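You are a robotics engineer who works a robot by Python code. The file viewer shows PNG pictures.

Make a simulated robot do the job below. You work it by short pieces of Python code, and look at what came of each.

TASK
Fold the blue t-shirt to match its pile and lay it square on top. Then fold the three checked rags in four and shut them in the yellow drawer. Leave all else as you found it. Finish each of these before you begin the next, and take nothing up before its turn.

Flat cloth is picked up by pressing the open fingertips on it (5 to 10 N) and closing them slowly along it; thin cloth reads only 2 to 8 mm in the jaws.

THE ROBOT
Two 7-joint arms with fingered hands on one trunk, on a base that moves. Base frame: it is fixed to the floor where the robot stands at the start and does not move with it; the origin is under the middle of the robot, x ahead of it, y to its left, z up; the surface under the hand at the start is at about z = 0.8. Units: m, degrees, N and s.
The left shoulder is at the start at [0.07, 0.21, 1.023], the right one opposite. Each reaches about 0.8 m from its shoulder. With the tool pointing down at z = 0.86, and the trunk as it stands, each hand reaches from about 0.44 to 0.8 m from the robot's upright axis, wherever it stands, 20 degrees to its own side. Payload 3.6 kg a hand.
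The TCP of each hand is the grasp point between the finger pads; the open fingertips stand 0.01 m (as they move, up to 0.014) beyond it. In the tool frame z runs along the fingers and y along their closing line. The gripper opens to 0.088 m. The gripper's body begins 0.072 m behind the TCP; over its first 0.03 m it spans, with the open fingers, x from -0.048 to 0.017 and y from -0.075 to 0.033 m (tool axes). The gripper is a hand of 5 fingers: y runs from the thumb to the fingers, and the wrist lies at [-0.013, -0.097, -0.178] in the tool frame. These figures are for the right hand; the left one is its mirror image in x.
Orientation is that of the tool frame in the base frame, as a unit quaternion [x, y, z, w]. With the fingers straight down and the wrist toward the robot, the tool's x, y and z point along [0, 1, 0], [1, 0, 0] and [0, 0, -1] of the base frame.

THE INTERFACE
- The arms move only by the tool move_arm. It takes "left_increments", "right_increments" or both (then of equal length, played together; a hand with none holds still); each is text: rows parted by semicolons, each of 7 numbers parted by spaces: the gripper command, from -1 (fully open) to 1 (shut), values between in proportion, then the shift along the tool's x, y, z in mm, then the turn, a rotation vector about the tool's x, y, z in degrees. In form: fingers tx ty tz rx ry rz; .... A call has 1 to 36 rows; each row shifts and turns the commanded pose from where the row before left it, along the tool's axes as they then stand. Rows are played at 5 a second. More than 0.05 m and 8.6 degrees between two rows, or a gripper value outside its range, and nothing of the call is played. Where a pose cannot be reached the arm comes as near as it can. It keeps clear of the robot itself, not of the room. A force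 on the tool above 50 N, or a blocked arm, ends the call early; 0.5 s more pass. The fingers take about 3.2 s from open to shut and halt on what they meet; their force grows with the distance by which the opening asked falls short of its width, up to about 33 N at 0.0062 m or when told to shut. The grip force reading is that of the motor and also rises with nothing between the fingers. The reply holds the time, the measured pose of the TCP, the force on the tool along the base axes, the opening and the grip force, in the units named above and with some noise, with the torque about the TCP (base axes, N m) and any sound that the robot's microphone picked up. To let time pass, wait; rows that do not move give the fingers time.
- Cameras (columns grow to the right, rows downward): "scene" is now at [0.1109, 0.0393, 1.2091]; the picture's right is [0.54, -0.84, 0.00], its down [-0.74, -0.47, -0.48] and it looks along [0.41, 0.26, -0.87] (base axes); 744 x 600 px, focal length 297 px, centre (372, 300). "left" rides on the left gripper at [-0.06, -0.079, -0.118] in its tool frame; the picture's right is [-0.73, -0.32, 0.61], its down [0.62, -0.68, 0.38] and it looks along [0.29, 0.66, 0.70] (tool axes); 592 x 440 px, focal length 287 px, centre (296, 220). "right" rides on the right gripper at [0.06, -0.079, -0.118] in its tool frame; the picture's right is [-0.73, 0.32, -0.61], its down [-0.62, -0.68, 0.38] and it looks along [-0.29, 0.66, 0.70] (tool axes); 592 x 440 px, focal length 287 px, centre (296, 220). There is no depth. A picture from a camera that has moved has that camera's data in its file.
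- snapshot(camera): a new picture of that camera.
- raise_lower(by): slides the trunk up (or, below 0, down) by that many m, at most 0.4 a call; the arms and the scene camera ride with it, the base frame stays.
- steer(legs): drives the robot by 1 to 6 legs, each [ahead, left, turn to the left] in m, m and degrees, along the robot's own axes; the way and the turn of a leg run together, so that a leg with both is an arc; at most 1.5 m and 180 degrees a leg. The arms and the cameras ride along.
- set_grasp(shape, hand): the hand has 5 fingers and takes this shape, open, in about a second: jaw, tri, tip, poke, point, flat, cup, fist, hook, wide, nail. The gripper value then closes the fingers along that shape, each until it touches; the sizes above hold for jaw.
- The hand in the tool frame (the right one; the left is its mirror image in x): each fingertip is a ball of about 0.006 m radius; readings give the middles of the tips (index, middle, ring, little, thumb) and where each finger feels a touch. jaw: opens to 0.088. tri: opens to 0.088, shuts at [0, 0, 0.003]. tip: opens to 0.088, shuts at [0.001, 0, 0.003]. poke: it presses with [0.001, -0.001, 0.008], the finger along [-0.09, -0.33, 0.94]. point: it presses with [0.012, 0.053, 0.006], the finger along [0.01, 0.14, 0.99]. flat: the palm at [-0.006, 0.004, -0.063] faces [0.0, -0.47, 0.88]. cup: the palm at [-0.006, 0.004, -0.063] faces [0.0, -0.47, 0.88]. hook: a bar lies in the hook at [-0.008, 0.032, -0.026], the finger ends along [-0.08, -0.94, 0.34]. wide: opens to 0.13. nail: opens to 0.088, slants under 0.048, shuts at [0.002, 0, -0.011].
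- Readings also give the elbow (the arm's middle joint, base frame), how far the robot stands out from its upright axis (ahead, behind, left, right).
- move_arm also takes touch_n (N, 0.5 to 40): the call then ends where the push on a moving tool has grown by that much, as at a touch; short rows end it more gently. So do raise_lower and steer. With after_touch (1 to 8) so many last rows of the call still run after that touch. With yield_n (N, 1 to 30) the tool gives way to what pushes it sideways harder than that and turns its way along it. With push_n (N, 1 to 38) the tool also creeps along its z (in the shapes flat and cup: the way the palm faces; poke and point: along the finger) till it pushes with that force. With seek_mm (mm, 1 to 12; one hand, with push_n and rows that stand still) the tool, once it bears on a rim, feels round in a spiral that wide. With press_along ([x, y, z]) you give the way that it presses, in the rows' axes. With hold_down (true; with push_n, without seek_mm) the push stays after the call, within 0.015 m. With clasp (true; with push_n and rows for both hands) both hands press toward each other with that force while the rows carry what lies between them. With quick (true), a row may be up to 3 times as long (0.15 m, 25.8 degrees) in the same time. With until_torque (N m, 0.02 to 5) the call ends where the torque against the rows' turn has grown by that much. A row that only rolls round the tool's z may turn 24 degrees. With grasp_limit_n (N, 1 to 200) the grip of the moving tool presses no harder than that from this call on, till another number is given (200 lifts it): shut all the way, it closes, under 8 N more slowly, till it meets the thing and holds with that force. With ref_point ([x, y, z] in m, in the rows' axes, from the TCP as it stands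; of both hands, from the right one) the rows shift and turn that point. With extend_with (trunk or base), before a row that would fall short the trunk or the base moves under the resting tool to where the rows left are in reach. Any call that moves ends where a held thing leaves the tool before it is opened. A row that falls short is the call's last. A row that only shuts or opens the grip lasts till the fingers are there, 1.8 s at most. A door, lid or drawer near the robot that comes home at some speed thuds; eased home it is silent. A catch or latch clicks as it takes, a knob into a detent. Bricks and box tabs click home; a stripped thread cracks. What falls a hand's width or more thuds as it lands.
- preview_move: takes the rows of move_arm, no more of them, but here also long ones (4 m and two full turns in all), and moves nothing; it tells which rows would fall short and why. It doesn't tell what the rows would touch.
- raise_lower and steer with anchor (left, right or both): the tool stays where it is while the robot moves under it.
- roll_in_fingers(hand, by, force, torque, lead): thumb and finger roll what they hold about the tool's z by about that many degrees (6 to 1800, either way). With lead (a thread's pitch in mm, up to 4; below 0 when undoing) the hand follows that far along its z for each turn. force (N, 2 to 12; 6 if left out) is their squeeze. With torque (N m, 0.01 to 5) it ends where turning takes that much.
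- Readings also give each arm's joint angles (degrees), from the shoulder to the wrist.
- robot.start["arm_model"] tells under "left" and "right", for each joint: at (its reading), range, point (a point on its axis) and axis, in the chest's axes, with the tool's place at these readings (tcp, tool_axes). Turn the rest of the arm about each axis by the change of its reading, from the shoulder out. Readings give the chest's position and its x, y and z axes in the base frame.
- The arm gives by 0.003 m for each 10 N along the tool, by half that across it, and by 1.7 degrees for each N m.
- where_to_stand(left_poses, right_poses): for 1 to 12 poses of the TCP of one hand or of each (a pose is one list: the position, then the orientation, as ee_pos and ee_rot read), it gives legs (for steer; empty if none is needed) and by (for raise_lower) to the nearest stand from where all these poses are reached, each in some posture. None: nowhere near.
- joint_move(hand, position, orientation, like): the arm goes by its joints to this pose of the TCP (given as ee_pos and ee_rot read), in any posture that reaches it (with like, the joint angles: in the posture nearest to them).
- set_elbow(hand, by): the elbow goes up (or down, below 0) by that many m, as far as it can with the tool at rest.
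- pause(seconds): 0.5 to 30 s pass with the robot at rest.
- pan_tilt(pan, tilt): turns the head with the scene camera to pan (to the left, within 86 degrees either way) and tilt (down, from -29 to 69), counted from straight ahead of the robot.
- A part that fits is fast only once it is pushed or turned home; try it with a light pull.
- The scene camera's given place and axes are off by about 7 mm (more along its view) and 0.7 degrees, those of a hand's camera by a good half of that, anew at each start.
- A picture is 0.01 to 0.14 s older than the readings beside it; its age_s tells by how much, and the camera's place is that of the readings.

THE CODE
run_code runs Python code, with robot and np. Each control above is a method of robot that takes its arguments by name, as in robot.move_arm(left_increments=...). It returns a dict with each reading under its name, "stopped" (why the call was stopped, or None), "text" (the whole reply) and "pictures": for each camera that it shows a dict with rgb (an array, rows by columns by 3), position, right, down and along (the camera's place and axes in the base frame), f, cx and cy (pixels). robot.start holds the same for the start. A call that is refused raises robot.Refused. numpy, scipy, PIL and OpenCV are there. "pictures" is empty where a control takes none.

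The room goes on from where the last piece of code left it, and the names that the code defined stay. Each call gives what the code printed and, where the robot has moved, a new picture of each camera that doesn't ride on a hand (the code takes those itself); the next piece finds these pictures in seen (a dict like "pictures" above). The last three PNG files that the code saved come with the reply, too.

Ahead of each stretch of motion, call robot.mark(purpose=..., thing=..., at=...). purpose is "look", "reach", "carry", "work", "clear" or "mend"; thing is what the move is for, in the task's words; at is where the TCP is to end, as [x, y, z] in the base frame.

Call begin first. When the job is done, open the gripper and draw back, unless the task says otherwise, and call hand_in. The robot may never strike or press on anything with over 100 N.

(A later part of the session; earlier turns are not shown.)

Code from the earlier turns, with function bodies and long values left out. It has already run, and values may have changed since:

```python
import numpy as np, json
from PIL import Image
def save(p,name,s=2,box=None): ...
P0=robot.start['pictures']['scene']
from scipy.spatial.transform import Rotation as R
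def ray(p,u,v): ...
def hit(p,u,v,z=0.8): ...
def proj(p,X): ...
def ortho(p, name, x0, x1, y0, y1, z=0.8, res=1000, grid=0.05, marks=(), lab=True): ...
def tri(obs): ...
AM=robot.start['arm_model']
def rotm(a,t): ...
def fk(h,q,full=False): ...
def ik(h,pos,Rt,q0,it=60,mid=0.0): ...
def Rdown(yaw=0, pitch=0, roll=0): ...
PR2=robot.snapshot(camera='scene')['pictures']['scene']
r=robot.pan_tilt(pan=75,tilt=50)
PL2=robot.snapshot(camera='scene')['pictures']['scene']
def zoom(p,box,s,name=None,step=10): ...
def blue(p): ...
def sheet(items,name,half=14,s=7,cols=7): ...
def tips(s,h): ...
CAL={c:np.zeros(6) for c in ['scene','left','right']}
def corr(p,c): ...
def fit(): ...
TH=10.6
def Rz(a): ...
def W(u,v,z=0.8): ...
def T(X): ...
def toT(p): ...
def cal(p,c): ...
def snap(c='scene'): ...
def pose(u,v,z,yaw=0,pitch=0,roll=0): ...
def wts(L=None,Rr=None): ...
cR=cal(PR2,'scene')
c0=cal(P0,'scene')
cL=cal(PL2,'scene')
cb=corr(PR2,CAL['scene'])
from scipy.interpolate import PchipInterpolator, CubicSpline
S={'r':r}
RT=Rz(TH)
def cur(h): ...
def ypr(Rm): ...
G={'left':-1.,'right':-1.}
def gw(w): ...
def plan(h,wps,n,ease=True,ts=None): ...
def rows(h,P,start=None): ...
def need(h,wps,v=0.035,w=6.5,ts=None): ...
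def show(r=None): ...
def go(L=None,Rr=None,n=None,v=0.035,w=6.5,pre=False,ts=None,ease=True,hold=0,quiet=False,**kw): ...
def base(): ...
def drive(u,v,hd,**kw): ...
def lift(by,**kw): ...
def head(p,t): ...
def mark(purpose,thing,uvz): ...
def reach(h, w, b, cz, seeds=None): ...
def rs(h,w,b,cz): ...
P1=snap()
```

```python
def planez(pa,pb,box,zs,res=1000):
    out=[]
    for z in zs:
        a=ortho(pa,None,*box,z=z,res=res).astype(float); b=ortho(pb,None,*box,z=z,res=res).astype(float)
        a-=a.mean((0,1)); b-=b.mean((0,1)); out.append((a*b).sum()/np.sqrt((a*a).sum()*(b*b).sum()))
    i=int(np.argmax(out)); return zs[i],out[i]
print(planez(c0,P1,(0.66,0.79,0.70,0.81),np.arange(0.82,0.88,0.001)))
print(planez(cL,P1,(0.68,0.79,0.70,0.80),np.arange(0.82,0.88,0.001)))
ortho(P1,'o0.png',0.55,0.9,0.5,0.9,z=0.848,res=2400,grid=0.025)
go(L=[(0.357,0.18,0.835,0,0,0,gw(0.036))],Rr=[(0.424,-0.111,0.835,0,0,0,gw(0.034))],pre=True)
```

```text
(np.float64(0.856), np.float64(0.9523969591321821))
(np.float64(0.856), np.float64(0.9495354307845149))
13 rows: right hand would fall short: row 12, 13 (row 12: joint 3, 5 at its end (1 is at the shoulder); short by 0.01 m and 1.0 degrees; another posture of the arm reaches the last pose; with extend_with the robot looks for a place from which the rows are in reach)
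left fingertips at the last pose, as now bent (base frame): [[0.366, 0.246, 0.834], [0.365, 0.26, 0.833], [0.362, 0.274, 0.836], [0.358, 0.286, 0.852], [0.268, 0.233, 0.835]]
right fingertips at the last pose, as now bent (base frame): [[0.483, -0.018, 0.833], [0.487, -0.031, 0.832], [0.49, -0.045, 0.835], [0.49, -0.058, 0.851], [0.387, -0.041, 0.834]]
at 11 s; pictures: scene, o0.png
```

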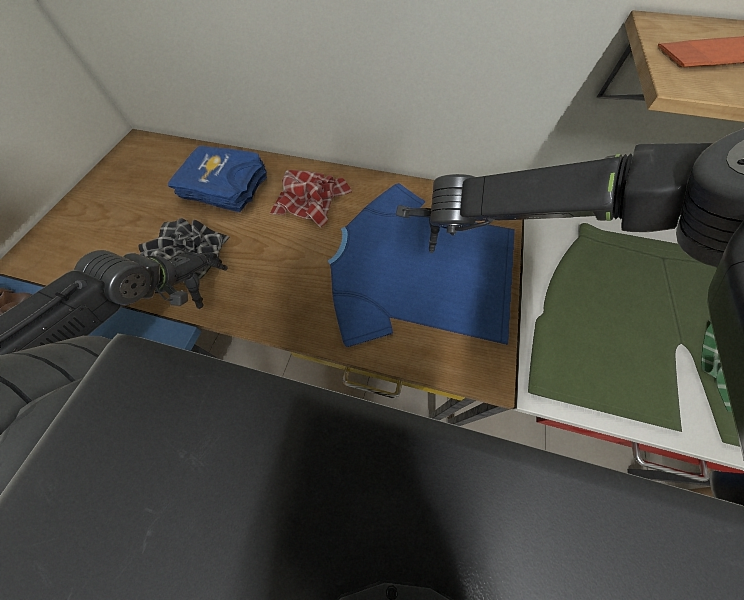

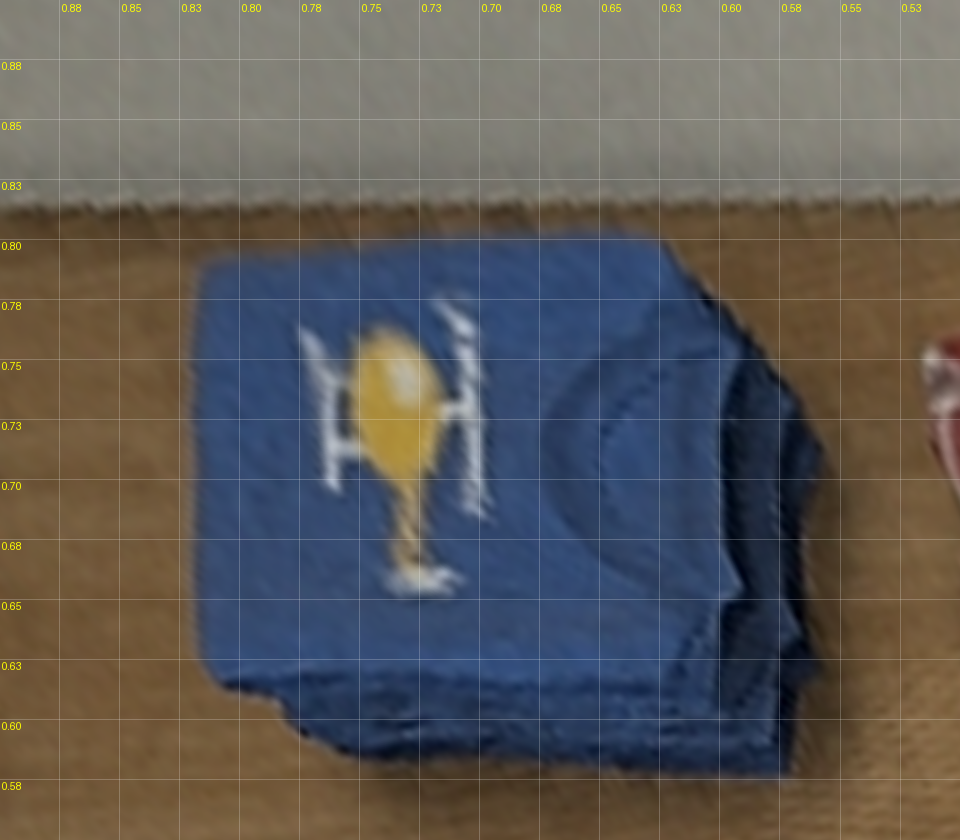

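```python
def jm(h,w,like=None):
    ps=pose(*w[:6]); kw={} if like is None else {'like':[float(x) for x in like]}
    r=robot.joint_move(hand=h,position=[float(x) for x in ps[:3]],orientation=[float(x) for x in ps[3:]],**kw); S['r']=r; show(); return r
def cz(): return S['r']['chest position'][2]
w=(0.424,-0.111,0.875,0,0,0)
for sd in [[20,40,-30,90,-30,20,0],[0,50,-40,110,-60,40,0],[40,60,-70,110,-90,50,-30]]:
    print([np.round(x,3) for x in reach('right',w,base(),cz(),[sd])])
```

```text
[array([  2.131,  37.559, -31.297, 130.042,   7.572, -81.   ,  45.762]), np.float64(0.002), np.float64(0.0)]
[array([ 11.426,  46.61 , -43.522, 130.044,  10.465, -79.425,  57.649]), np.float64(0.0), np.float64(1.575)]
[array([  59.49 ,   57.344,  -98.909,  130.066, -164.   ,   71.911,
        -90.071]), np.float64(0.001), np.float64(0.0)]
at 11 s; pictures: none, as the robot has not moved
```

```python
def swivel(h,w,b=None,c=None,n=14):
    b=base() if b is None else b; c=cz() if c is None else c
    Rb=Rz(b[2]); pos=Rb.T@(np.array(w[:3])-[b[0],b[1],c]); Rt=Rb.T@Rdown(*w[3:6]); out=[]
    rg=np.array(AM[h]['range']); rng=np.random.default_rng(0)
    for i in range(n):
        q0=rg.mean(1)+(rng.random(7)-.5)*np.diff(rg,axis=1)[:,0]*0.8
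        q,e,mg=ik(h,pos,Rt,q0,it=60)
        if e<0.002: out.append((round(mg),np.round(q).astype(int).tolist(),np.round(Rb@fk(h,q,True)[2][3]+[b[0],b[1],c],2).tolist()))
    out.sort(reverse=True); return out
for w in [(0.424,-0.111,0.865,0,0,0),(0.424,-0.111,0.81,0,0,0),(0.424,-0.111,0.865,15,0,0),(0.48,-0.111,0.86,0,0,0)]:
    print(w); [print('  ',o) for o in swivel('right',w)[:5]]
for yw in [5,10,15,20]:
    go(Rr=[(0.424,-0.111,0.82,yw,0,0,gw(0.034))],pre=True)
```

```text
(0.424, -0.111, 0.865, 0, 0, 0)
   (10, [61, 57, -102, 129, 15, -71, 92], [0.25, -0.39, 1.14])
(0.424, -0.111, 0.81, 0, 0, 0)
   (15, [51, 53, -99, 120, 7, -66, 92], [0.25, -0.38, 1.11])
(0.424, -0.111, 0.865, 15, 0, 0)
   (16, [58, 61, -98, 128, 17, -58, 75], [0.23, -0.4, 1.15])
   (3, [31, 59, -67, 128, -161, 62, -120], [0.19, -0.4, 1.09])
   (2, [48, 61, -87, 128, -162, 59, -111], [0.22, -0.4, 1.13])
(0.48, -0.111, 0.86, 0, 0, 0)
   (15, [57, 53, -93, 118, 20, -66, 83], [0.26, -0.38, 1.13])
   (5, [64, 52, -101, 118, -159, 64, -92], [0.28, -0.37, 1.15])
   (4, [54, 53, -88, 118, -160, 67, -99], [0.26, -0.38, 1.12])
   (2, [36, 50, -67, 118, -162, 71, -111], [0.23, -0.37, 1.07])
10 rows: right hand would fall short: row 9, 10 (row 9: joint 5 at its end (1 is at the shoulder); short by 0.023 m and 1.0 degrees; another posture of the arm reaches the last pose; with extend_with the robot looks for a place from which the rows are in reach)
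right fingertips at the last pose, as now bent (base frame): [[0.482, -0.014, 0.818], [0.487, -0.027, 0.817], [0.491, -0.04, 0.82], [0.492, -0.053, 0.836], [0.388, -0.045, 0.819]]
10 rows: right hand would fall short: row 9, 10 (row 9: joint 5 at its end (1 is at the shoulder); short by 0.024 m and 1.0 degrees; another posture of the arm reaches the last pose; with extend_with the robot looks for a place from which the rows are in reach)
right fingertips at the last pose, as now bent (base frame): [[0.48, -0.01, 0.818], [0.486, -0.022, 0.817], [0.491, -0.035, 0.82], [0.494, -0.048, 0.836], [0.39, -0.049, 0.819]]
10 rows: right hand would fall short: row 9 (row 9: joint 5 at its end (1 is at the shoulder); short by 0.021 m and 1.0 degrees; another posture of the arm reaches the last pose; with extend_with the robot looks for a place from which the rows are in reach)
right fingertips at the last pose, as now bent (base frame): [[0.478, -0.006, 0.818], [0.485, -0.018, 0.817], [0.491, -0.031, 0.82], [0.495, -0.043, 0.836], [0.391, -0.053, 0.819]]
10 rows: every row is in reach
right fingertips at the last pose, as now bent (base frame): [[0.476, -0.002, 0.818], [0.484, -0.014, 0.817], [0.491, -0.026, 0.82], [0.496, -0.038, 0.836], [0.393, -0.057, 0.819]]
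at 11 s; pictures: scene
```

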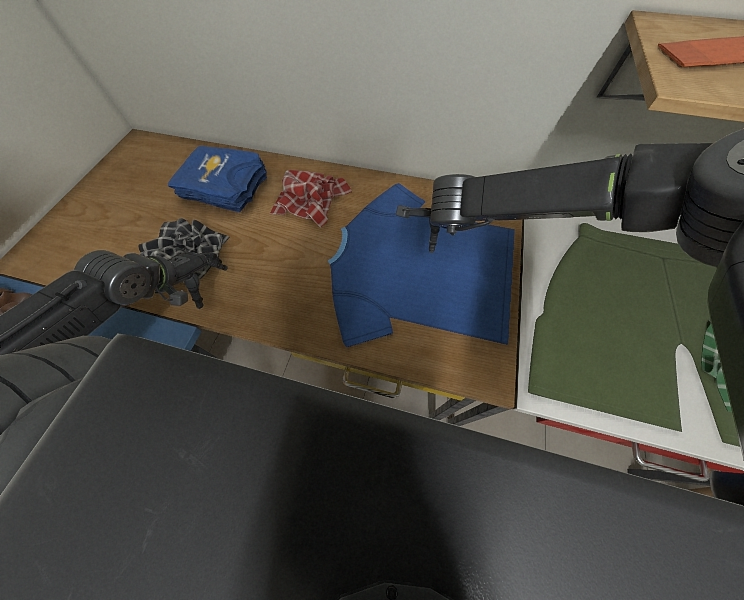

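```python
def prevlong(L=None,Rr=None):
    a={}
    if L: a['left_increments']=rows('left',np.array([list(w)+[0]*(7-len(w)) for w in L],float))
    if Rr: a['right_increments']=rows('right',np.array([list(w)+[0]*(7-len(w)) for w in Rr],float))
    r=robot.preview_move(**a); print('\n'.join(l for l in r['text'].split('\n') if 'fingertips at' not in l))
prevlong(L=[(0.357,0.18,0.835,0,0,0),(0.357,0.18,0.812,0,0,0),(0.374,0.18,0.812,0,0,0),(0.41,0.18,0.88,0,0,0),(0.486,0.18,0.915,0,0,0),(0.56,0.18,0.88,0,0,0),(0.59,0.18,0.825,0,0,0),(0.65,0.18,0.825,0,0,0)],
 Rr=[(0.424,-0.111,0.835,20,0,0),(0.424,-0.111,0.812,20,0,0),(0.44,-0.111,0.812,20,0,0),(0.45,-0.111,0.84,15,0,0),(0.486,-0.111,0.856,10,0,0),(0.515,-0.111,0.84,5,0,0),(0.525,-0.111,0.822,0,0,0),(0.57,-0.111,0.822,0,0,0)])
def follow(h,ws,b=None,c=None,q=None):
    b=base() if b is None else b; c=cz() if c is None else c; q=S['r'][h+'_joint angles'] if q is None else q
    Rb=Rz(b[2])
    for w in ws:
        q,e,mg=ik(h,Rb.T@(np.array(w[:3])-[b[0],b[1],c]),Rb.T@Rdown(*w[3:6]),q); print('  ',h,np.round(w[:6],3),np.round(q).astype(int),'err %.3f mg %d'%(e,mg))
for b in [(0.02,0.06,0),(-0.05,0.06,0),(-0.03,0.06,-10),(0.02,0.0,0)]:
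    print(b); follow('right',[(0.5,-0.05,0.86,0,0,0),(0.424,-0.111,0.812,0,0,0),(0.486,-0.111,0.856,0,0,0),(0.424,-0.111,0.812,20,0,0)],b)
```

```text
left hand would fall short: row 4, 5, 6, 7 (row 4: the arm would meet the robot's body; short by 0.007 m and 0.0 degrees; another posture of the arm reaches the last pose; with extend_with the robot looks for a place from which the rows are in reach)
(0.02, 0.06, 0)
   right [ 0.5  -0.05  0.86  0.    0.    0.  ] [  76   37 -113  111 -154   66  -81] err 0.000 mg 9
   right [ 0.424 -0.111  0.812  0.     0.     0.   ] [  59   52 -108  121 -164   66  -82] err 0.048 mg 0
   right [ 0.486 -0.111  0.856  0.     0.     0.   ] [  64   51 -100  116 -159   64  -93] err 0.000 mg 5
   right [ 0.424 -0.111  0.812 20.     0.     0.   ] [  31   57  -74  119 -164   51 -122] err 0.011 mg 0
(-0.05, 0.06, 0)
   right [ 0.5  -0.05  0.86  0.    0.    0.  ] [  76   33 -110   96 -147   57  -91] err 0.000 mg 16
   right [ 0.424 -0.111  0.812  0.     0.     0.   ] [  58   48  -99  108 -163   59  -92] err 0.000 mg 0
   right [ 0.486 -0.111  0.856  0.     0.     0.   ] [  69   44 -101  101 -151   56  -99] err 0.000 mg 13
   right [ 0.424 -0.111  0.812 20.     0.     0.   ] [  49   52  -87  106 -156   45 -122] err 0.000 mg 7
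(-0.03, 0.06, -10)
   right [ 0.5  -0.05  0.86  0.    0.    0.  ] [  78   20 -112   91 -145   56  -92] err 0.000 mg 19
   right [ 0.424 -0.111  0.812  0.     0.     0.   ] [  63   36 -105  104 -161   58  -94] err 0.000 mg 2
   right [ 0.486 -0.111  0.856  0.     0.     0.   ] [  73   32 -106   96 -148   55 -100] err 0.000 mg 15
   right [ 0.424 -0.111  0.812 20.     0.     0.   ] [  57   41  -95  102 -154   45 -124] err 0.000 mg 10
(0.02, 0.0, 0)
   right [ 0.5  -0.05  0.86  0.    0.    0.  ] [  82   24 -120  107 -149   67  -72] err 0.000 mg 14
   right [ 0.424 -0.111  0.812  0.     0.     0.   ] [  72   36 -124  118 -164   71  -67] err 0.017 mg 0
   right [ 0.486 -0.111  0.856  0.     0.     0.   ] [  75   38 -113  114 -156   67  -80] err 0.000 mg 7
   right [ 0.424 -0.111  0.812 20.     0.     0.   ] [  46   48  -92  118 -164   58 -109] err 0.031 mg 0
at 11 s; pictures: scene
```

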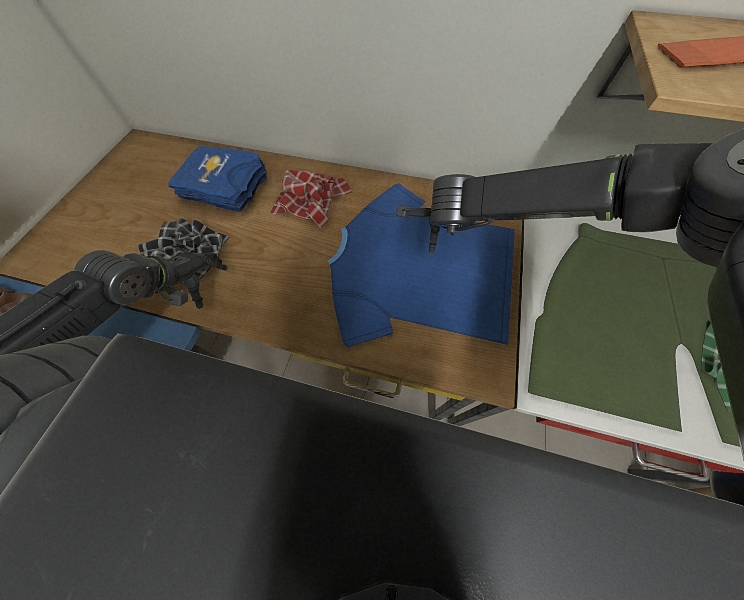

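```python
def manifold(h,w,b=None,c=None,step=0.2):
    b=base() if b is None else b; c=cz() if c is None else c
    Rb=Rz(b[2]); pos=Rb.T@(np.array(w[:3])-[b[0],b[1],c]); Rt=Rb.T@Rdown(*w[3:6]); rg=np.array(AM[h]['range'])
    def solve(q,it):
        for k in range(it):
            p,Rc,pts,axs=fk(h,q,True); e=np.r_[pos-p,0.3*R.from_matrix(Rt@Rc.T).as_rotvec()]
            J=np.vstack([np.cross(axs,p-pts).T,0.3*axs.T]); dq=J.T@np.linalg.solve(J@J.T+1e-5*np.eye(6),e)
            q=q+np.degrees(dq*min(1,0.3/max(1e-9,np.abs(dq).max())))
        return q,J,np.linalg.norm(e),pts
    sg=1 if h=='right' else -1
    q,J,e,pts=solve(np.array([30,50,-60*sg,100,-100*sg,50*sg,-60*sg],float),40)
    if e>0.002: return []
    out=[]; n0=None
    for i in range(70):
        n=np.linalg.svd(J)[2][-1]
        if n0 is not None and n@n0<0: n=-n
        n0=n; q,J,e,pts=solve(q+np.degrees(n*step),3)
        qq=(q+180)%360-180
        for fl in (0,1):
            q2=qq.copy()
            if fl: q2[4]+=180; q2[5]*=-1; q2[6]+=180; q2=(q2+180)%360-180
            mg=np.min(np.minimum(q2-rg[:,0],rg[:,1]-q2))
            if mg>0: out.append((fl,round(mg),np.round(q2).astype(int).tolist(),np.round(Rb@pts[3]+[b[0],b[1],c],2).tolist()))
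    u={tuple(np.round(np.array(o[2][:3])/8))+(o[0],):o for o in out}
    return sorted(u.values(),key=lambda o:(o[0],o[2][0]))
for h,w in [('right',(0.424,-0.111,0.812,0,0,0)),('right',(0.424,-0.111,0.812,20,0,0)),('left',(0.357,0.18,0.812,0,0,0)),('left',(0.486,0.18,0.915,0,0,0))]:
    print(h,w); [print('  ',o) for o in manifold(h,w)]
```

```text
right (0.424, -0.111, 0.812, 0, 0, 0)
   (1, 11, [-15, -12, 3, 120, -6, -68, -9], [0.04, -0.09, 0.94])
   (1, 12, [-15, -5, -2, 120, -5, -69, -1], [0.04, -0.12, 0.94])
   (1, 4, [-14, -19, 7, 120, -7, -67, -17], [0.05, -0.05, 0.95])
   (1, 12, [-14, 2, -6, 120, -4, -69, 6], [0.04, -0.16, 0.94])
   (1, 11, [-13, 9, -10, 120, -3, -70, 14], [0.05, -0.19, 0.94])
   (1, 11, [-12, 15, -15, 120, -2, -70, 22], [0.06, -0.22, 0.94])
   (1, 11, [-10, 22, -20, 120, -1, -70, 30], [0.07, -0.25, 0.95])
   (1, 11, [-7, 28, -25, 120, 1, -70, 37], [0.08, -0.28, 0.96])
   (1, 11, [-3, 34, -31, 120, 2, -70, 44], [0.1, -0.31, 0.98])
   (1, 11, [1, 39, -38, 120, 3, -70, 51], [0.12, -0.33, 0.99])
   (1, 12, [6, 43, -44, 120, 4, -69, 57], [0.13, -0.34, 1.01])
   (1, 12, [12, 47, -52, 120, 4, -69, 63], [0.15, -0.36, 1.02])
   (1, 12, [18, 49, -59, 120, 5, -69, 69], [0.17, -0.37, 1.04])
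   (1, 13, [24, 51, -67, 120, 6, -68, 74], [0.19, -0.37, 1.05])
   (1, 13, [30, 53, -75, 120, 6, -68, 78], [0.2, -0.38, 1.07])
   (1, 14, [37, 54, -83, 120, 7, -67, 83], [0.22, -0.38, 1.08])
   (1, 14, [44, 54, -91, 120, 7, -67, 88], [0.23, -0.38, 1.09])
   (1, 15, [51, 54, -99, 120, 7, -66, 92], [0.25, -0.38, 1.11])
   (1, 15, [57, 53, -107, 120, 8, -66, 97], [0.26, -0.38, 1.12])
   (1, 16, [64, 51, -114, 120, 8, -65, 102], [0.28, -0.37, 1.14])
   (1, 16, [67, 50, -118, 120, 8, -65, 104], [0.28, -0.37, 1.14])
   (1, 17, [70, 49, -122, 120, 8, -64, 107], [0.29, -0.36, 1.15])
   (1, 17, [73, 48, -125, 120, 8, -64, 109], [0.3, -0.36, 1.16])
   (1, 17, [76, 46, -130, 120, 9, -64, 113], [0.31, -0.35, 1.17])
   (1, 14, [79, 45, -133, 120, 9, -63, 115], [0.31, -0.35, 1.18])
   (1, 10, [82, 42, -137, 120, 9, -63, 119], [0.32, -0.34, 1.19])
   (1, 7, [84, 41, -140, 120, 9, -62, 122], [0.33, -0.33, 1.19])
   (1, 4, [86, 38, -143, 120, 9, -62, 125], [0.34, -0.32, 1.2])
   (1, 1, [88, 36, -146, 120, 9, -61, 128], [0.35, -0.32, 1.21])
right (0.424, -0.111, 0.812, 20, 0, 0)
   (0, 2, [-8, 30, -20, 119, -162, 63, -168], [0.08, -0.29, 0.97])
   (0, 2, [-5, 36, -26, 119, -162, 61, -161], [0.09, -0.32, 0.98])
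   (0, 2, [-1, 41, -32, 119, -162, 59, -154], [0.11, -0.34, 1.0])
   (0, 2, [3, 46, -38, 119, -162, 57, -148], [0.13, -0.36, 1.02])
   (0, 1, [8, 49, -45, 119, -163, 55, -141], [0.14, -0.37, 1.03])
   (0, 1, [14, 53, -53, 119, -163, 54, -136], [0.16, -0.38, 1.05])
   (1, 10, [-13, 3, -1, 119, 14, -71, -18], [0.05, -0.17, 0.94])
   (1, 7, [-12, -11, 8, 119, 11, -74, -33], [0.06, -0.1, 0.94])
   (1, 12, [-12, 10, -5, 119, 16, -69, -10], [0.05, -0.2, 0.94])
   (1, 14, [-11, 17, -10, 119, 17, -67, -3], [0.06, -0.23, 0.95])
   (1, 6, [-10, -17, 13, 119, 9, -75, -40], [0.06, -0.06, 0.95])
   (1, 16, [-10, 24, -15, 119, 18, -65, 4], [0.07, -0.27, 0.96])
   (1, 18, [-8, 30, -20, 119, 18, -63, 12], [0.08, -0.29, 0.97])
   (1, 20, [-5, 36, -26, 119, 18, -61, 19], [0.09, -0.32, 0.98])
   (1, 22, [-1, 41, -32, 119, 18, -59, 26], [0.11, -0.34, 1.0])
   (1, 24, [3, 46, -38, 119, 18, -57, 32], [0.13, -0.36, 1.02])
   (1, 25, [8, 49, -45, 119, 17, -55, 39], [0.14, -0.37, 1.03])
   (1, 25, [14, 53, -53, 119, 17, -54, 44], [0.16, -0.38, 1.05])
   (1, 25, [20, 55, -60, 119, 16, -53, 50], [0.17, -0.39, 1.06])
   (1, 25, [26, 57, -68, 119, 15, -52, 55], [0.18, -0.39, 1.07])
   (1, 25, [33, 58, -76, 119, 14, -51, 59], [0.2, -0.39, 1.09])
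   (1, 25, [40, 58, -84, 119, 13, -50, 64], [0.21, -0.39, 1.1])
   (1, 25, [44, 58, -90, 119, 12, -49, 68], [0.22, -0.4, 1.11])
   (1, 25, [46, 58, -92, 119, 12, -49, 69], [0.22, -0.4, 1.11])
   (1, 25, [53, 58, -100, 119, 11, -48, 74], [0.23, -0.39, 1.13])
   (1, 25, [57, 58, -105, 119, 10, -48, 77], [0.24, -0.39, 1.13])
   (1, 25, [59, 57, -108, 119, 9, -48, 79], [0.25, -0.39, 1.14])
   (1, 25, [66, 56, -115, 119, 8, -47, 84], [0.26, -0.39, 1.15])
   (1, 24, [72, 54, -123, 119, 6, -47, 90], [0.27, -0.38, 1.16])
   (1, 17, [77, 51, -130, 119, 4, -46, 96], [0.29, -0.37, 1.18])
   (1, 10, [82, 48, -137, 119, 2, -46, 102], [0.3, -0.36, 1.19])
   (1, 4, [87, 45, -143, 119, 0, -46, 109], [0.32, -0.35, 1.21])
left (0.357, 0.18, 0.812, 0, 0, 0)
   (0, 1, [-30, -22, -5, 128, -15, -60, -11], [-0.03, 0.15, 0.98])
   (0, 5, [-30, -18, -7, 128, -15, -61, -6], [-0.03, 0.17, 0.98])
   (0, 12, [-29, -11, -11, 128, -16, -63, 2], [-0.03, 0.21, 0.97])
   (0, 15, [-28, -8, -12, 128, -16, -64, 5], [-0.03, 0.22, 0.96])
   (0, 14, [-25, 3, -18, 128, -16, -67, 17], [-0.02, 0.28, 0.95])
   (0, 13, [-24, 6, -20, 128, -16, -68, 21], [-0.01, 0.29, 0.95])
   (0, 12, [-23, 9, -22, 128, -15, -69, 25], [-0.0, 0.31, 0.95])
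   (0, 11, [-22, 12, -24, 128, -15, -70, 28], [0.0, 0.32, 0.95])
   (0, 10, [-20, 16, -27, 128, -15, -71, 32], [0.01, 0.34, 0.95])
   (0, 9, [-18, 18, -29, 128, -14, -72, 36], [0.02, 0.36, 0.95])
   (0, 8, [-16, 22, -32, 128, -14, -73, 40], [0.03, 0.37, 0.96])
   (0, 6, [-10, 29, -40, 128, -12, -75, 50], [0.06, 0.41, 0.97])
   (0, 4, [-5, 34, -46, 128, -11, -77, 56], [0.08, 0.43, 0.98])
   (0, 3, [0, 38, -52, 128, -10, -78, 63], [0.11, 0.44, 0.99])
   (0, 2, [6, 41, -59, 128, -8, -79, 69], [0.13, 0.45, 1.0])
   (0, 2, [13, 44, -66, 128, -7, -79, 74], [0.15, 0.46, 1.01])
   (0, 1, [19, 45, -74, 128, -6, -80, 79], [0.17, 0.47, 1.02])
   (0, 1, [26, 46, -81, 128, -4, -80, 85], [0.19, 0.47, 1.04])
   (0, 0, [33, 47, -89, 128, -3, -81, 90], [0.21, 0.48, 1.05])
   (0, 0, [40, 47, -96, 128, -2, -81, 95], [0.23, 0.47, 1.06])
   (0, 0, [60, 42, -118, 128, 3, -81, 110], [0.29, 0.46, 1.11])
   (0, 1, [66, 39, -125, 128, 4, -80, 116], [0.31, 0.45, 1.12])
   (0, 1, [72, 36, -132, 128, 6, -80, 122], [0.33, 0.43, 1.14])
   (0, 2, [77, 31, -138, 128, 8, -79, 129], [0.35, 0.41, 1.16])
   (0, 3, [81, 26, -144, 128, 9, -78, 135], [0.36, 0.39, 1.18])
   (1, 0, [-27, -4, -14, 128, 164, 65, -171], [-0.03, 0.24, 0.96])
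left (0.486, 0.18, 0.915, 0, 0, 0)
   (0, 1, [55, 44, -80, 121, 25, -80, 78], [0.29, 0.47, 1.11])
   (0, 2, [59, 45, -85, 121, 26, -79, 80], [0.29, 0.47, 1.12])
   (0, 4, [66, 45, -92, 121, 28, -77, 85], [0.3, 0.47, 1.14])
   (0, 7, [72, 44, -100, 121, 29, -74, 90], [0.31, 0.47, 1.17])
   (0, 9, [79, 43, -108, 121, 31, -72, 94], [0.32, 0.46, 1.19])
   (0, 12, [85, 41, -115, 121, 32, -69, 99], [0.33, 0.45, 1.21])
   (0, 15, [91, 39, -122, 121, 33, -66, 104], [0.34, 0.44, 1.23])
   (0, 18, [97, 36, -129, 121, 33, -63, 109], [0.35, 0.43, 1.26])
   (0, 11, [102, 32, -136, 121, 34, -59, 115], [0.36, 0.42, 1.28])
   (0, 5, [107, 27, -142, 121, 34, -56, 122], [0.36, 0.4, 1.3])
   (1, 1, [55, 44, -80, 121, -155, 80, -102], [0.29, 0.47, 1.11])
   (1, 2, [59, 45, -85, 121, -154, 79, -100], [0.29, 0.47, 1.12])
   (1, 4, [66, 45, -92, 121, -152, 77, -95], [0.3, 0.47, 1.14])
   (1, 7, [72, 44, -100, 121, -151, 74, -90], [0.31, 0.47, 1.17])
   (1, 9, [79, 43, -108, 121, -149, 72, -86], [0.32, 0.46, 1.19])
   (1, 12, [85, 41, -115, 121, -148, 69, -81], [0.33, 0.45, 1.21])
   (1, 15, [91, 39, -122, 121, -147, 66, -76], [0.34, 0.44, 1.23])
   (1, 17, [97, 36, -129, 121, -147, 63, -71], [0.35, 0.43, 1.26])
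   (1, 11, [102, 32, -136, 121, -146, 59, -65], [0.36, 0.42, 1.28])
   (1, 5, [107, 27, -142, 121, -146, 56, -58], [0.36, 0.4, 1.3])
at 11 s; pictures: none, as the robot has not moved
```

```python
mark('reach','blue t-shirt',(0.424,-0.111,0.885))
m=manifold('right',(0.424,-0.111,0.885,8,8,0)); m=[o for o in m if o[2][5]<0]; best=max(m,key=lambda o:o[1]-abs(o[2][0]-50)*0.2); print(best)
jm('right',(0.424,-0.111,0.885,8,8,0),like=best[2])
prevlong(L=[(0.357,0.18,0.835,0,0,0),(0.357,0.18,0.812,0,0,0),(0.374,0.18,0.812,0,0,0),(0.41,0.18,0.88,0,12,0),(0.486,0.18,0.915,0,15,0),(0.56,0.18,0.88,0,8,0),(0.59,0.18,0.825,0,0,0),(0.65,0.18,0.825,0,0,0)],
 Rr=[(0.424,-0.111,0.835,0,0,0),(0.424,-0.111,0.812,0,0,0),(0.44,-0.111,0.812,0,0,0),(0.45,-0.111,0.84,0,0,0),(0.486,-0.111,0.856,0,0,0),(0.515,-0.111,0.84,0,0,0),(0.525,-0.111,0.822,0,0,0),(0.57,-0.111,0.822,0,0,0)])
```

```text
(1, 11, [50, 62, -92, 133, 4, -65, 84], [0.22, -0.41, 1.13])
t 14.5 stopped None {}
  left [0.3532 0.5202 0.864 ] [-0.  -0.1 -0.1] F [-0.3  0.3  0. ] w 0.0876 gf 0.0 q [-52.8, 56.4, 30.9, 115.5, 54.6, -39.5, 9.1] elb [-0.02  0.54  1.13]
  right [ 0.4244 -0.1113  0.8851] [ 8.   8.  -0.1] F [ 0.6 -0.5  0.4] w 0.0879 gf 0.1 q [46.0, 62.4, -87.1, 133.0, 4.3, -65.2, 81.6] elb [ 0.21 -0.41  1.13]
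every row is in reach
at 14 s; pictures: scene
```

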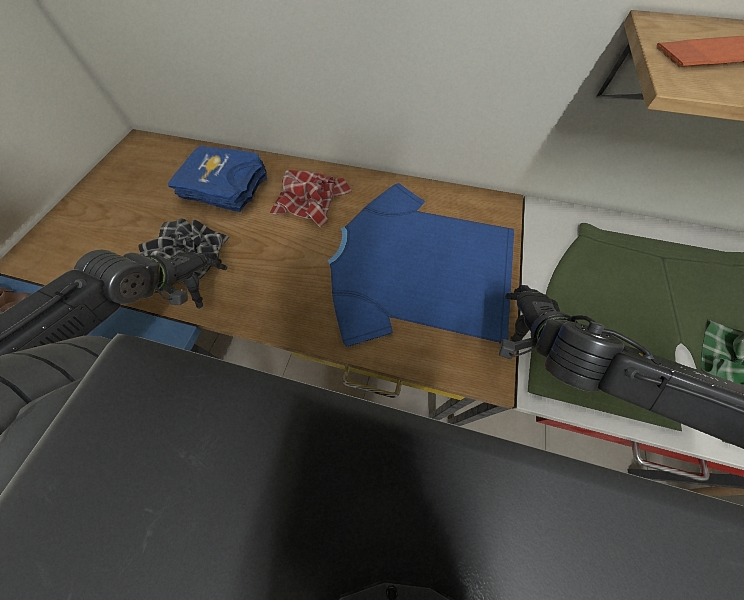

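```python
mark('reach','blue t-shirt',(0.361,0.18,0.826))
go(L=[(0.358,0.26,0.855,0,0,0,gw(0.045)),(0.361,0.18,0.826,0,0,0,gw(0.036))],Rr=[(0.427,-0.111,0.845,2,2,0,gw(0.04)),(0.429,-0.111,0.826,0,0,0,gw(0.028))],n=15)
def ftips(h): return T(tips(S['r'],h))
print(np.round(ftips('left'),4)); print(np.round(ftips('right'),4))
def hands(s=1.3,name='h.png'):
    global HL,HR
    HL=snap('left'); HR=snap('right')
    im=Image.fromarray(np.hstack([HL['rgb'],HR['rgb']]).astype(np.uint8)); im.resize((int(im.width*s),int(im.height*s)),Image.LANCZOS).save(name)
hands()
ortho(HL,'o0.png',0.28,0.52,0.05,0.33,res=2500,grid=0.02,marks=ftips('left')); ortho(HR,'o1.png',0.34,0.56,-0.2,0.06,res=2500,grid=0.02,marks=ftips('right'))
```

```text
t 18.8 stopped None {}
  left [0.361  0.1796 0.8265] [-0.  -0.1 -0.1] F [-0.4 -0.  -0.1] w 0.0363 gf 0.1 q [-16.6, 18.2, -28.9, 129.9, -13.4, -75.6, 34.8] elb [0.03 0.36 0.95]
  right [ 0.4286 -0.1114  0.8259] [-0.  -0.1  0.1] F [ 0.  -0.3  0.5] w 0.0282 gf 0.0 q [44.0, 54.7, -87.8, 122.0, 9.4, -67.8, 85.3] elb [ 0.23 -0.38  1.1 ]
[[0.3849 0.1742 0.8237]
 [0.3848 0.1885 0.8241]
 [0.3852 0.2019 0.8262]
 [0.3871 0.2148 0.8371]
 [0.3375 0.1797 0.824 ]]
[[ 0.4483 -0.1064  0.822 ]
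 [ 0.4478 -0.1206  0.8233]
 [ 0.4486 -0.1347  0.8252]
 [ 0.4511 -0.1477  0.8362]
 [ 0.4082 -0.1116  0.8239]]
at 19 s; pictures: scene, h.png, o0.png, o1.png
```

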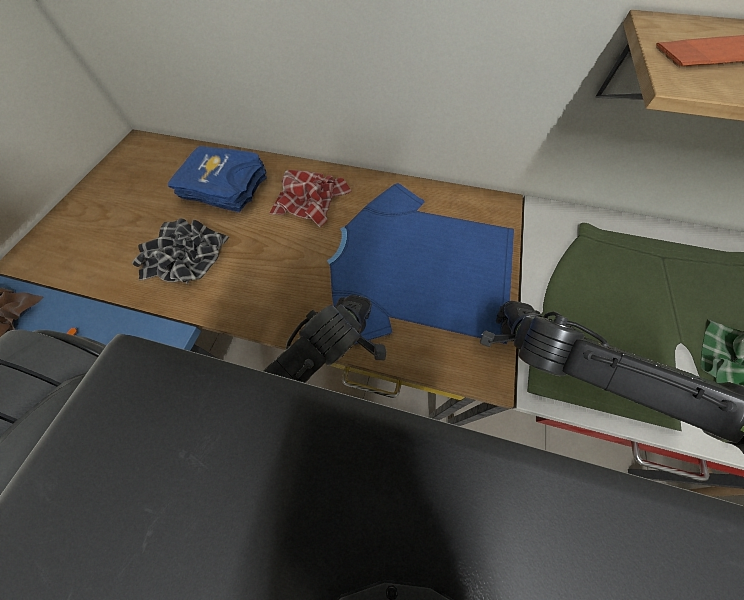

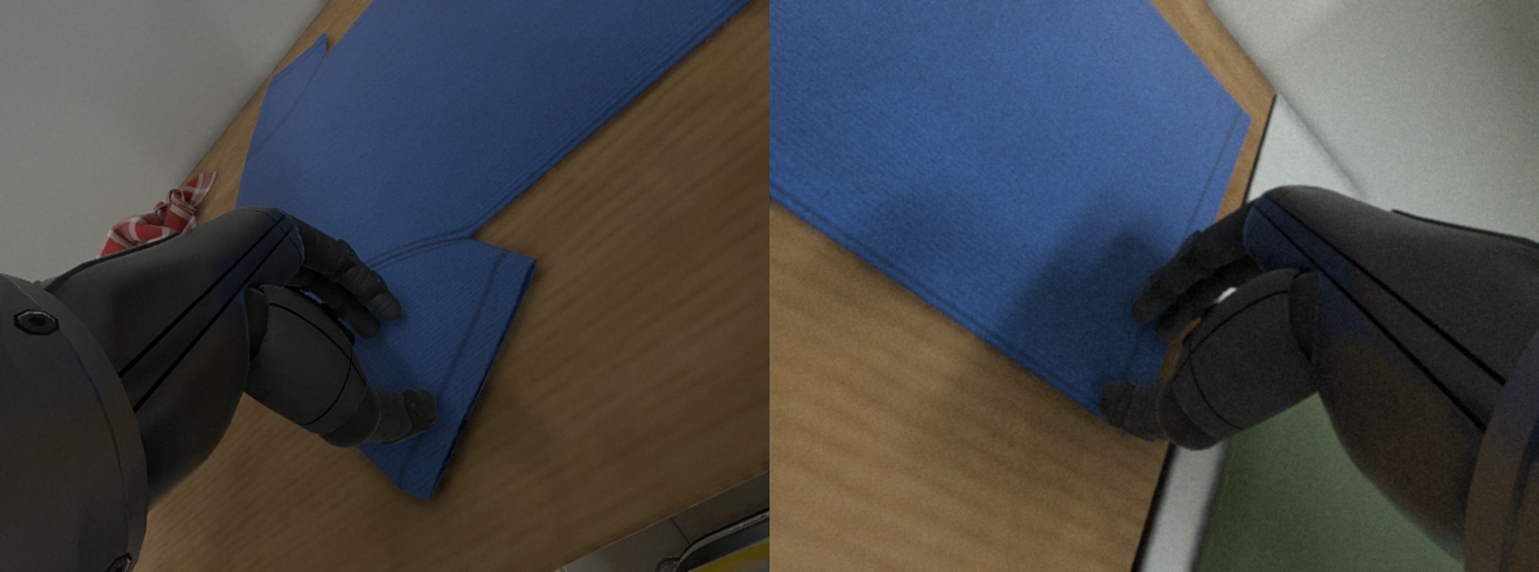

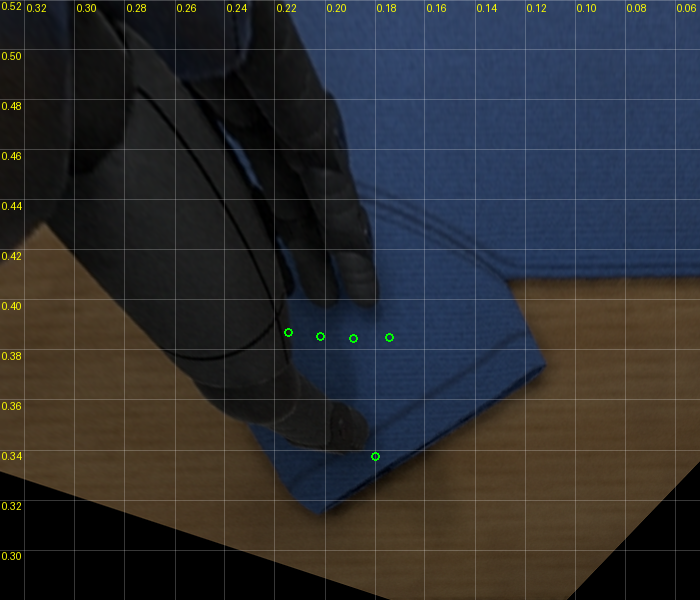

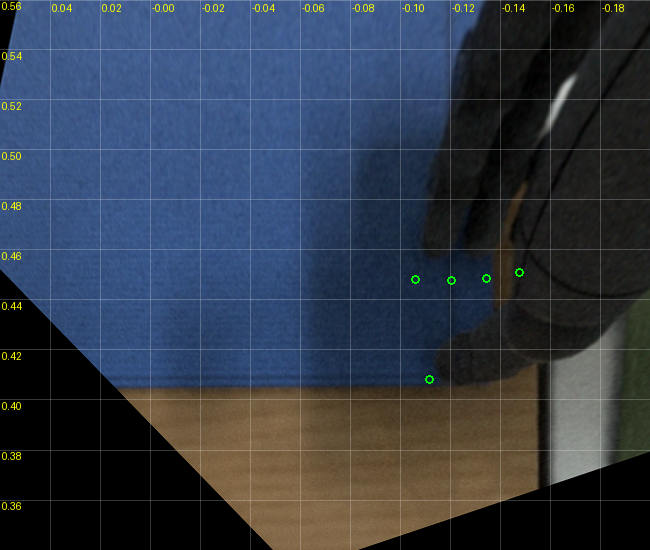

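```python
def here(h,du=0,dv=0,dz=0,g=None,o=None):
    p,Rm=cur(h); a=ypr(Rm) if o is None else o
    return (p[0]+du,p[1]+dv,p[2]+dz,*a,G[h] if g is None else g)
go(L=[(0.361,0.18,0.810,0,0,0,G['left'])],Rr=[(0.429,-0.111,0.810,0,0,0,G['right'])],n=4,ease=False,touch_n=3)
def raw(L=None,Rr=None,**kw):
    a={}
    for h,rw in (('left',L),('right',Rr)):
        if rw is not None:
            a[h+'_increments']='; '.join(' '.join('%.3f'%x for x in r_) for r_ in rw); G[h]=float(rw[-1][0])
    r=robot.move_arm(**a,**kw); S['r']=r; show(); return r
def pinchrows(h,shift=0,n=9,pre=3,post=3):
    g0=G[h]; out=[[g0,0,0,0,0,0,0]]*pre
    for i in range(n): out.append([g0+(1-g0)*(i+1)/n,0,shift/n,0,0,0,0])
    return out+[[1,0,0,0,0,0,0]]*post
r=raw(L=pinchrows('left',16),Rr=pinchrows('right',12),push_n=7)
print(r['text'])
hands()
```

```text
t 20.4 stopped stopped in row 4 (right hand): the force on the tool changed by as much as was asked; the commanded pose now lies on the row's line, as far along as the tool got {}
  left [0.3601 0.1803 0.8124] [-0.  -0.  -0.2] F [0.3 0.3 0.7] w 0.0366 gf 0.0 q [-17.4, 18.4, -28.9, 127.6, -14.0, -72.6, 35.5] elb [0.02 0.36 0.95]
  right [ 0.4288 -0.111   0.8118] [-0.   0.   0.2] F [ 0.2 -0.2  2. ] w 0.0276 gf 0.1 q [42.5, 53.6, -88.0, 119.6, 7.7, -66.3, 85.8] elb [ 0.23 -0.38  1.09]
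t 24.1 stopped None {}
  left [0.3759 0.1792 0.8118] [-0.   0.2 -0.3] F [-2.3 -1.1  7.7] w 0.0006 gf 32.7 q [-14.5, 17.5, -28.4, 125.1, -12.4, -72.6, 34.8] elb [0.04 0.35 0.95]
  right [ 0.4403 -0.1104  0.8107] [-0.   0.2  0.1] F [-0.5 -1.   7.4] w 0.0018 gf 32.3 q [43.2, 52.5, -87.4, 117.3, 9.0, -65.3, 84.7] elb [ 0.23 -0.37  1.09]
time: 24.1
left_ee_pos: [0.3365, 0.2453, 0.8118]
left_ee_rot: [0.639, 0.769, 0.0, 0.003]
left_contact_force: [-2.1, -1.5, 7.7]
left_mean force: [-1.78, -1.19, 8.17]
left_wrist_torque: [-0.01, -0.09, 0.0]
left_width: 0.0006
left_finger_force: 32.7
left_shape: jaw
left_fingertips: [[-0.0058, 0.0107, 0.0041], [0.0115, 0.0015, 0.0014], [0.0229, 0.0018, 0.0004], [0.036, 0.003, -0.0098], [-0.0025, 0.0002, -0.0007]]
left_joint angles: [-14.5, 17.5, -28.4, 125.1, -12.4, -72.6, 34.8]
left_elbow: [-0.029, 0.352, 0.948]
right_ee_pos: [0.4531, -0.0275, 0.8107]
right_ee_rot: [0.639, 0.769, 0.002, 0.0]
right_contact_force: [-0.3, -1.1, 7.4]
right_mean force: [-0.64, 0.93, 7.16]
right_wrist_torque: [-0.02, -0.03, 0.0]
right_width: 0.0018
right_finger_force: 32.3
right_shape: jaw
right_fingertips: [[0.0068, 0.0048, 0.0017], [-0.012, 0.0086, 0.003], [-0.0229, 0.002, -0.0006], [-0.0364, 0.0042, -0.01], [-0.0017, 0.004, -0.0024]]
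right_joint angles: [43.2, 52.5, -87.4, 117.3, 9.0, -65.3, 84.7]
right_elbow: [0.296, -0.325, 1.09]
left joints allow a turn about the tool's z of: [280.0, -30.0]
right joints allow a turn about the tool's z of: [20.0, -60.0]
trunk travel left (down, up): [-0.777, 0.163]
robot x, y, heading: [0.0082, 0.0649, 10.7]
stands out: [0.47, 0.27, 0.36, 0.5]
chest position: [0.0041, 0.0635, 1.2413]
chest axes: [[0.9826, 0.1858, 0.0003], [-0.1858, 0.9826, 0.0004], [-0.0002, -0.0004, 1.0]]
head pan, tilt: [15.0, 62.0]
at 25 s; pictures: scene, h.png
```

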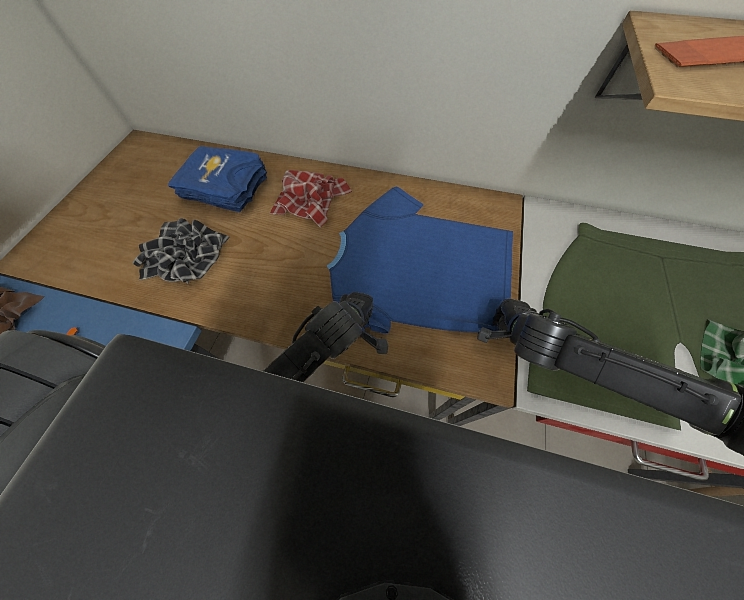

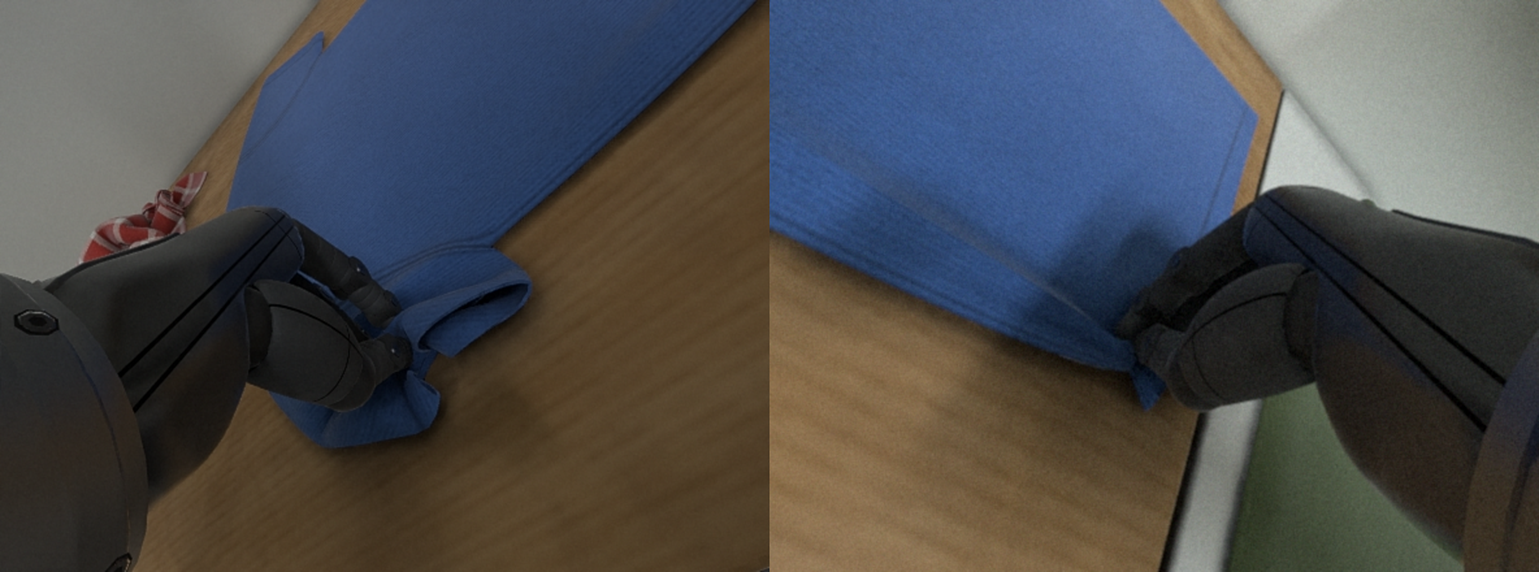

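```python
P2=snap(); ortho(P2,'o0.png',0.27,0.88,-0.2,0.42,res=1600,grid=0.025,marks=[cur('left')[0],cur('right')[0]])
ortho(HL,'o1.png',0.28,0.52,0.0,0.33,res=2500,grid=0.02,marks=ftips('left')); ortho(HR,'o2.png',0.34,0.56,-0.2,0.12,res=2500,grid=0.02,marks=ftips('right'))
```

```text
at 25 s; pictures: o0.png, o1.png, o2.png
```

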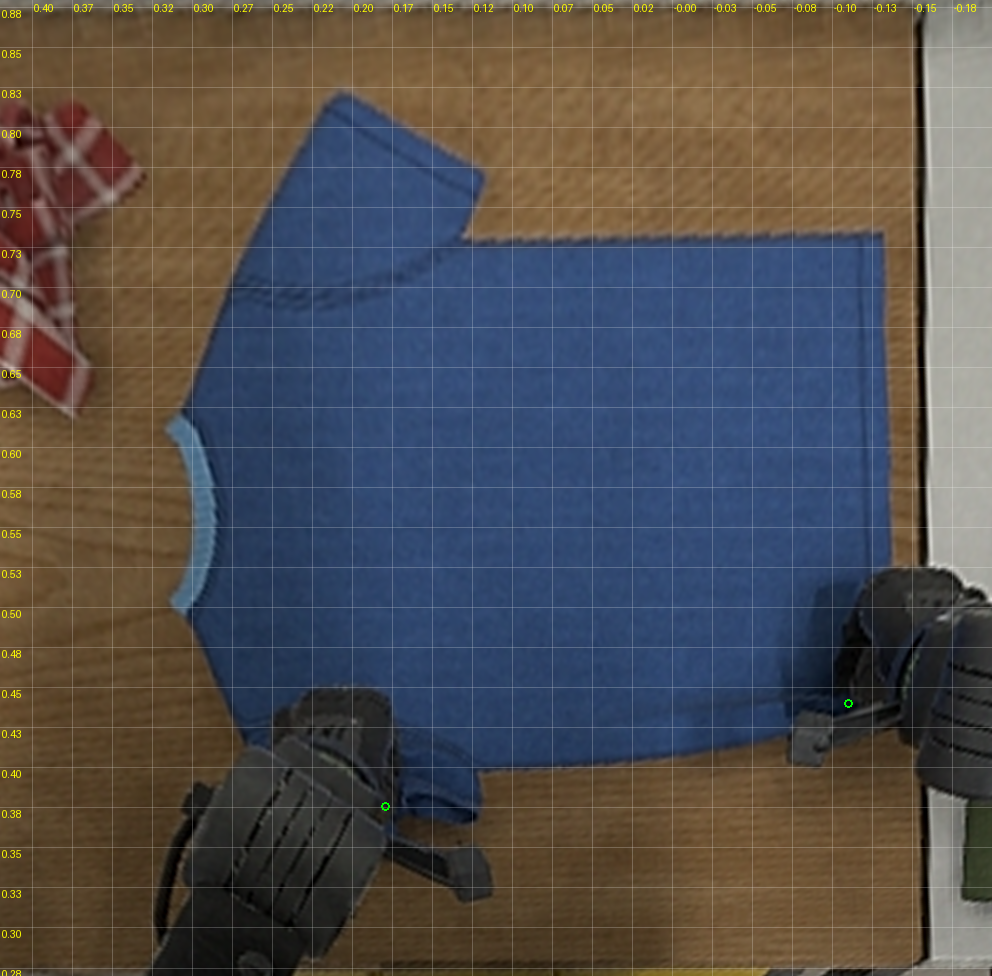

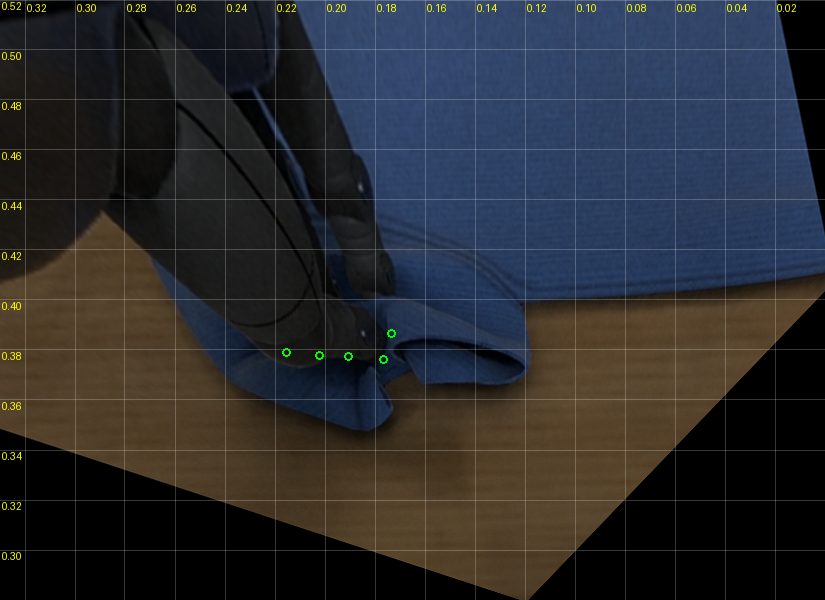

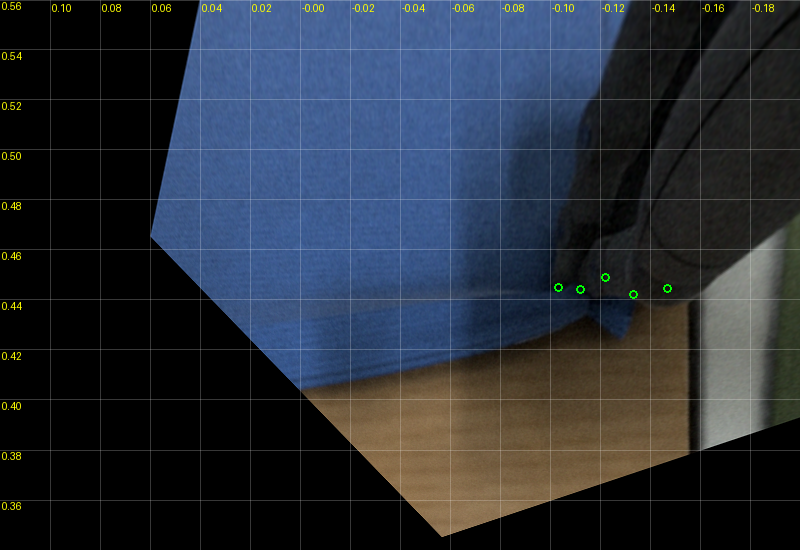

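```python
mark('work','blue t-shirt',(0.57,0.18,0.825))
go(L=[(0.382,0.179,0.845,0,4,0,1),(0.415,0.179,0.885,0,11,0,1),(0.475,0.179,0.902,0,14,0,1)],Rr=[(0.442,-0.111,0.826,0,0,0,1),(0.454,-0.111,0.841,0,0,0,1),(0.478,-0.111,0.847,0,0,0,1)],n=10,ts=[.27,.62,1])
hands(); P2=snap(); zoom(P2,(300,170,560,370),4,'z1.png',0)
```

```text
t 28.1 stopped None {}
  left [0.4756 0.179  0.8984] [-0.  13.9  0.3] F [ 0.1 -0.   0.3] w 0.0 gf 32.9 q [-1.0, 14.1, -26.2, 125.2, -13.0, -73.3, 30.7] elb [0.11 0.34 0.94]
  right [ 0.4788 -0.1114  0.8437] [-0.  -0.1  0.1] F [ 0.3 -0.4 -0.2] w 0.0009 gf 33.0 q [48.2, 52.0, -83.8, 115.8, 17.6, -65.8, 78.8] elb [ 0.25 -0.37  1.1 ]
at 29 s; pictures: scene, h.png, z1.png
```

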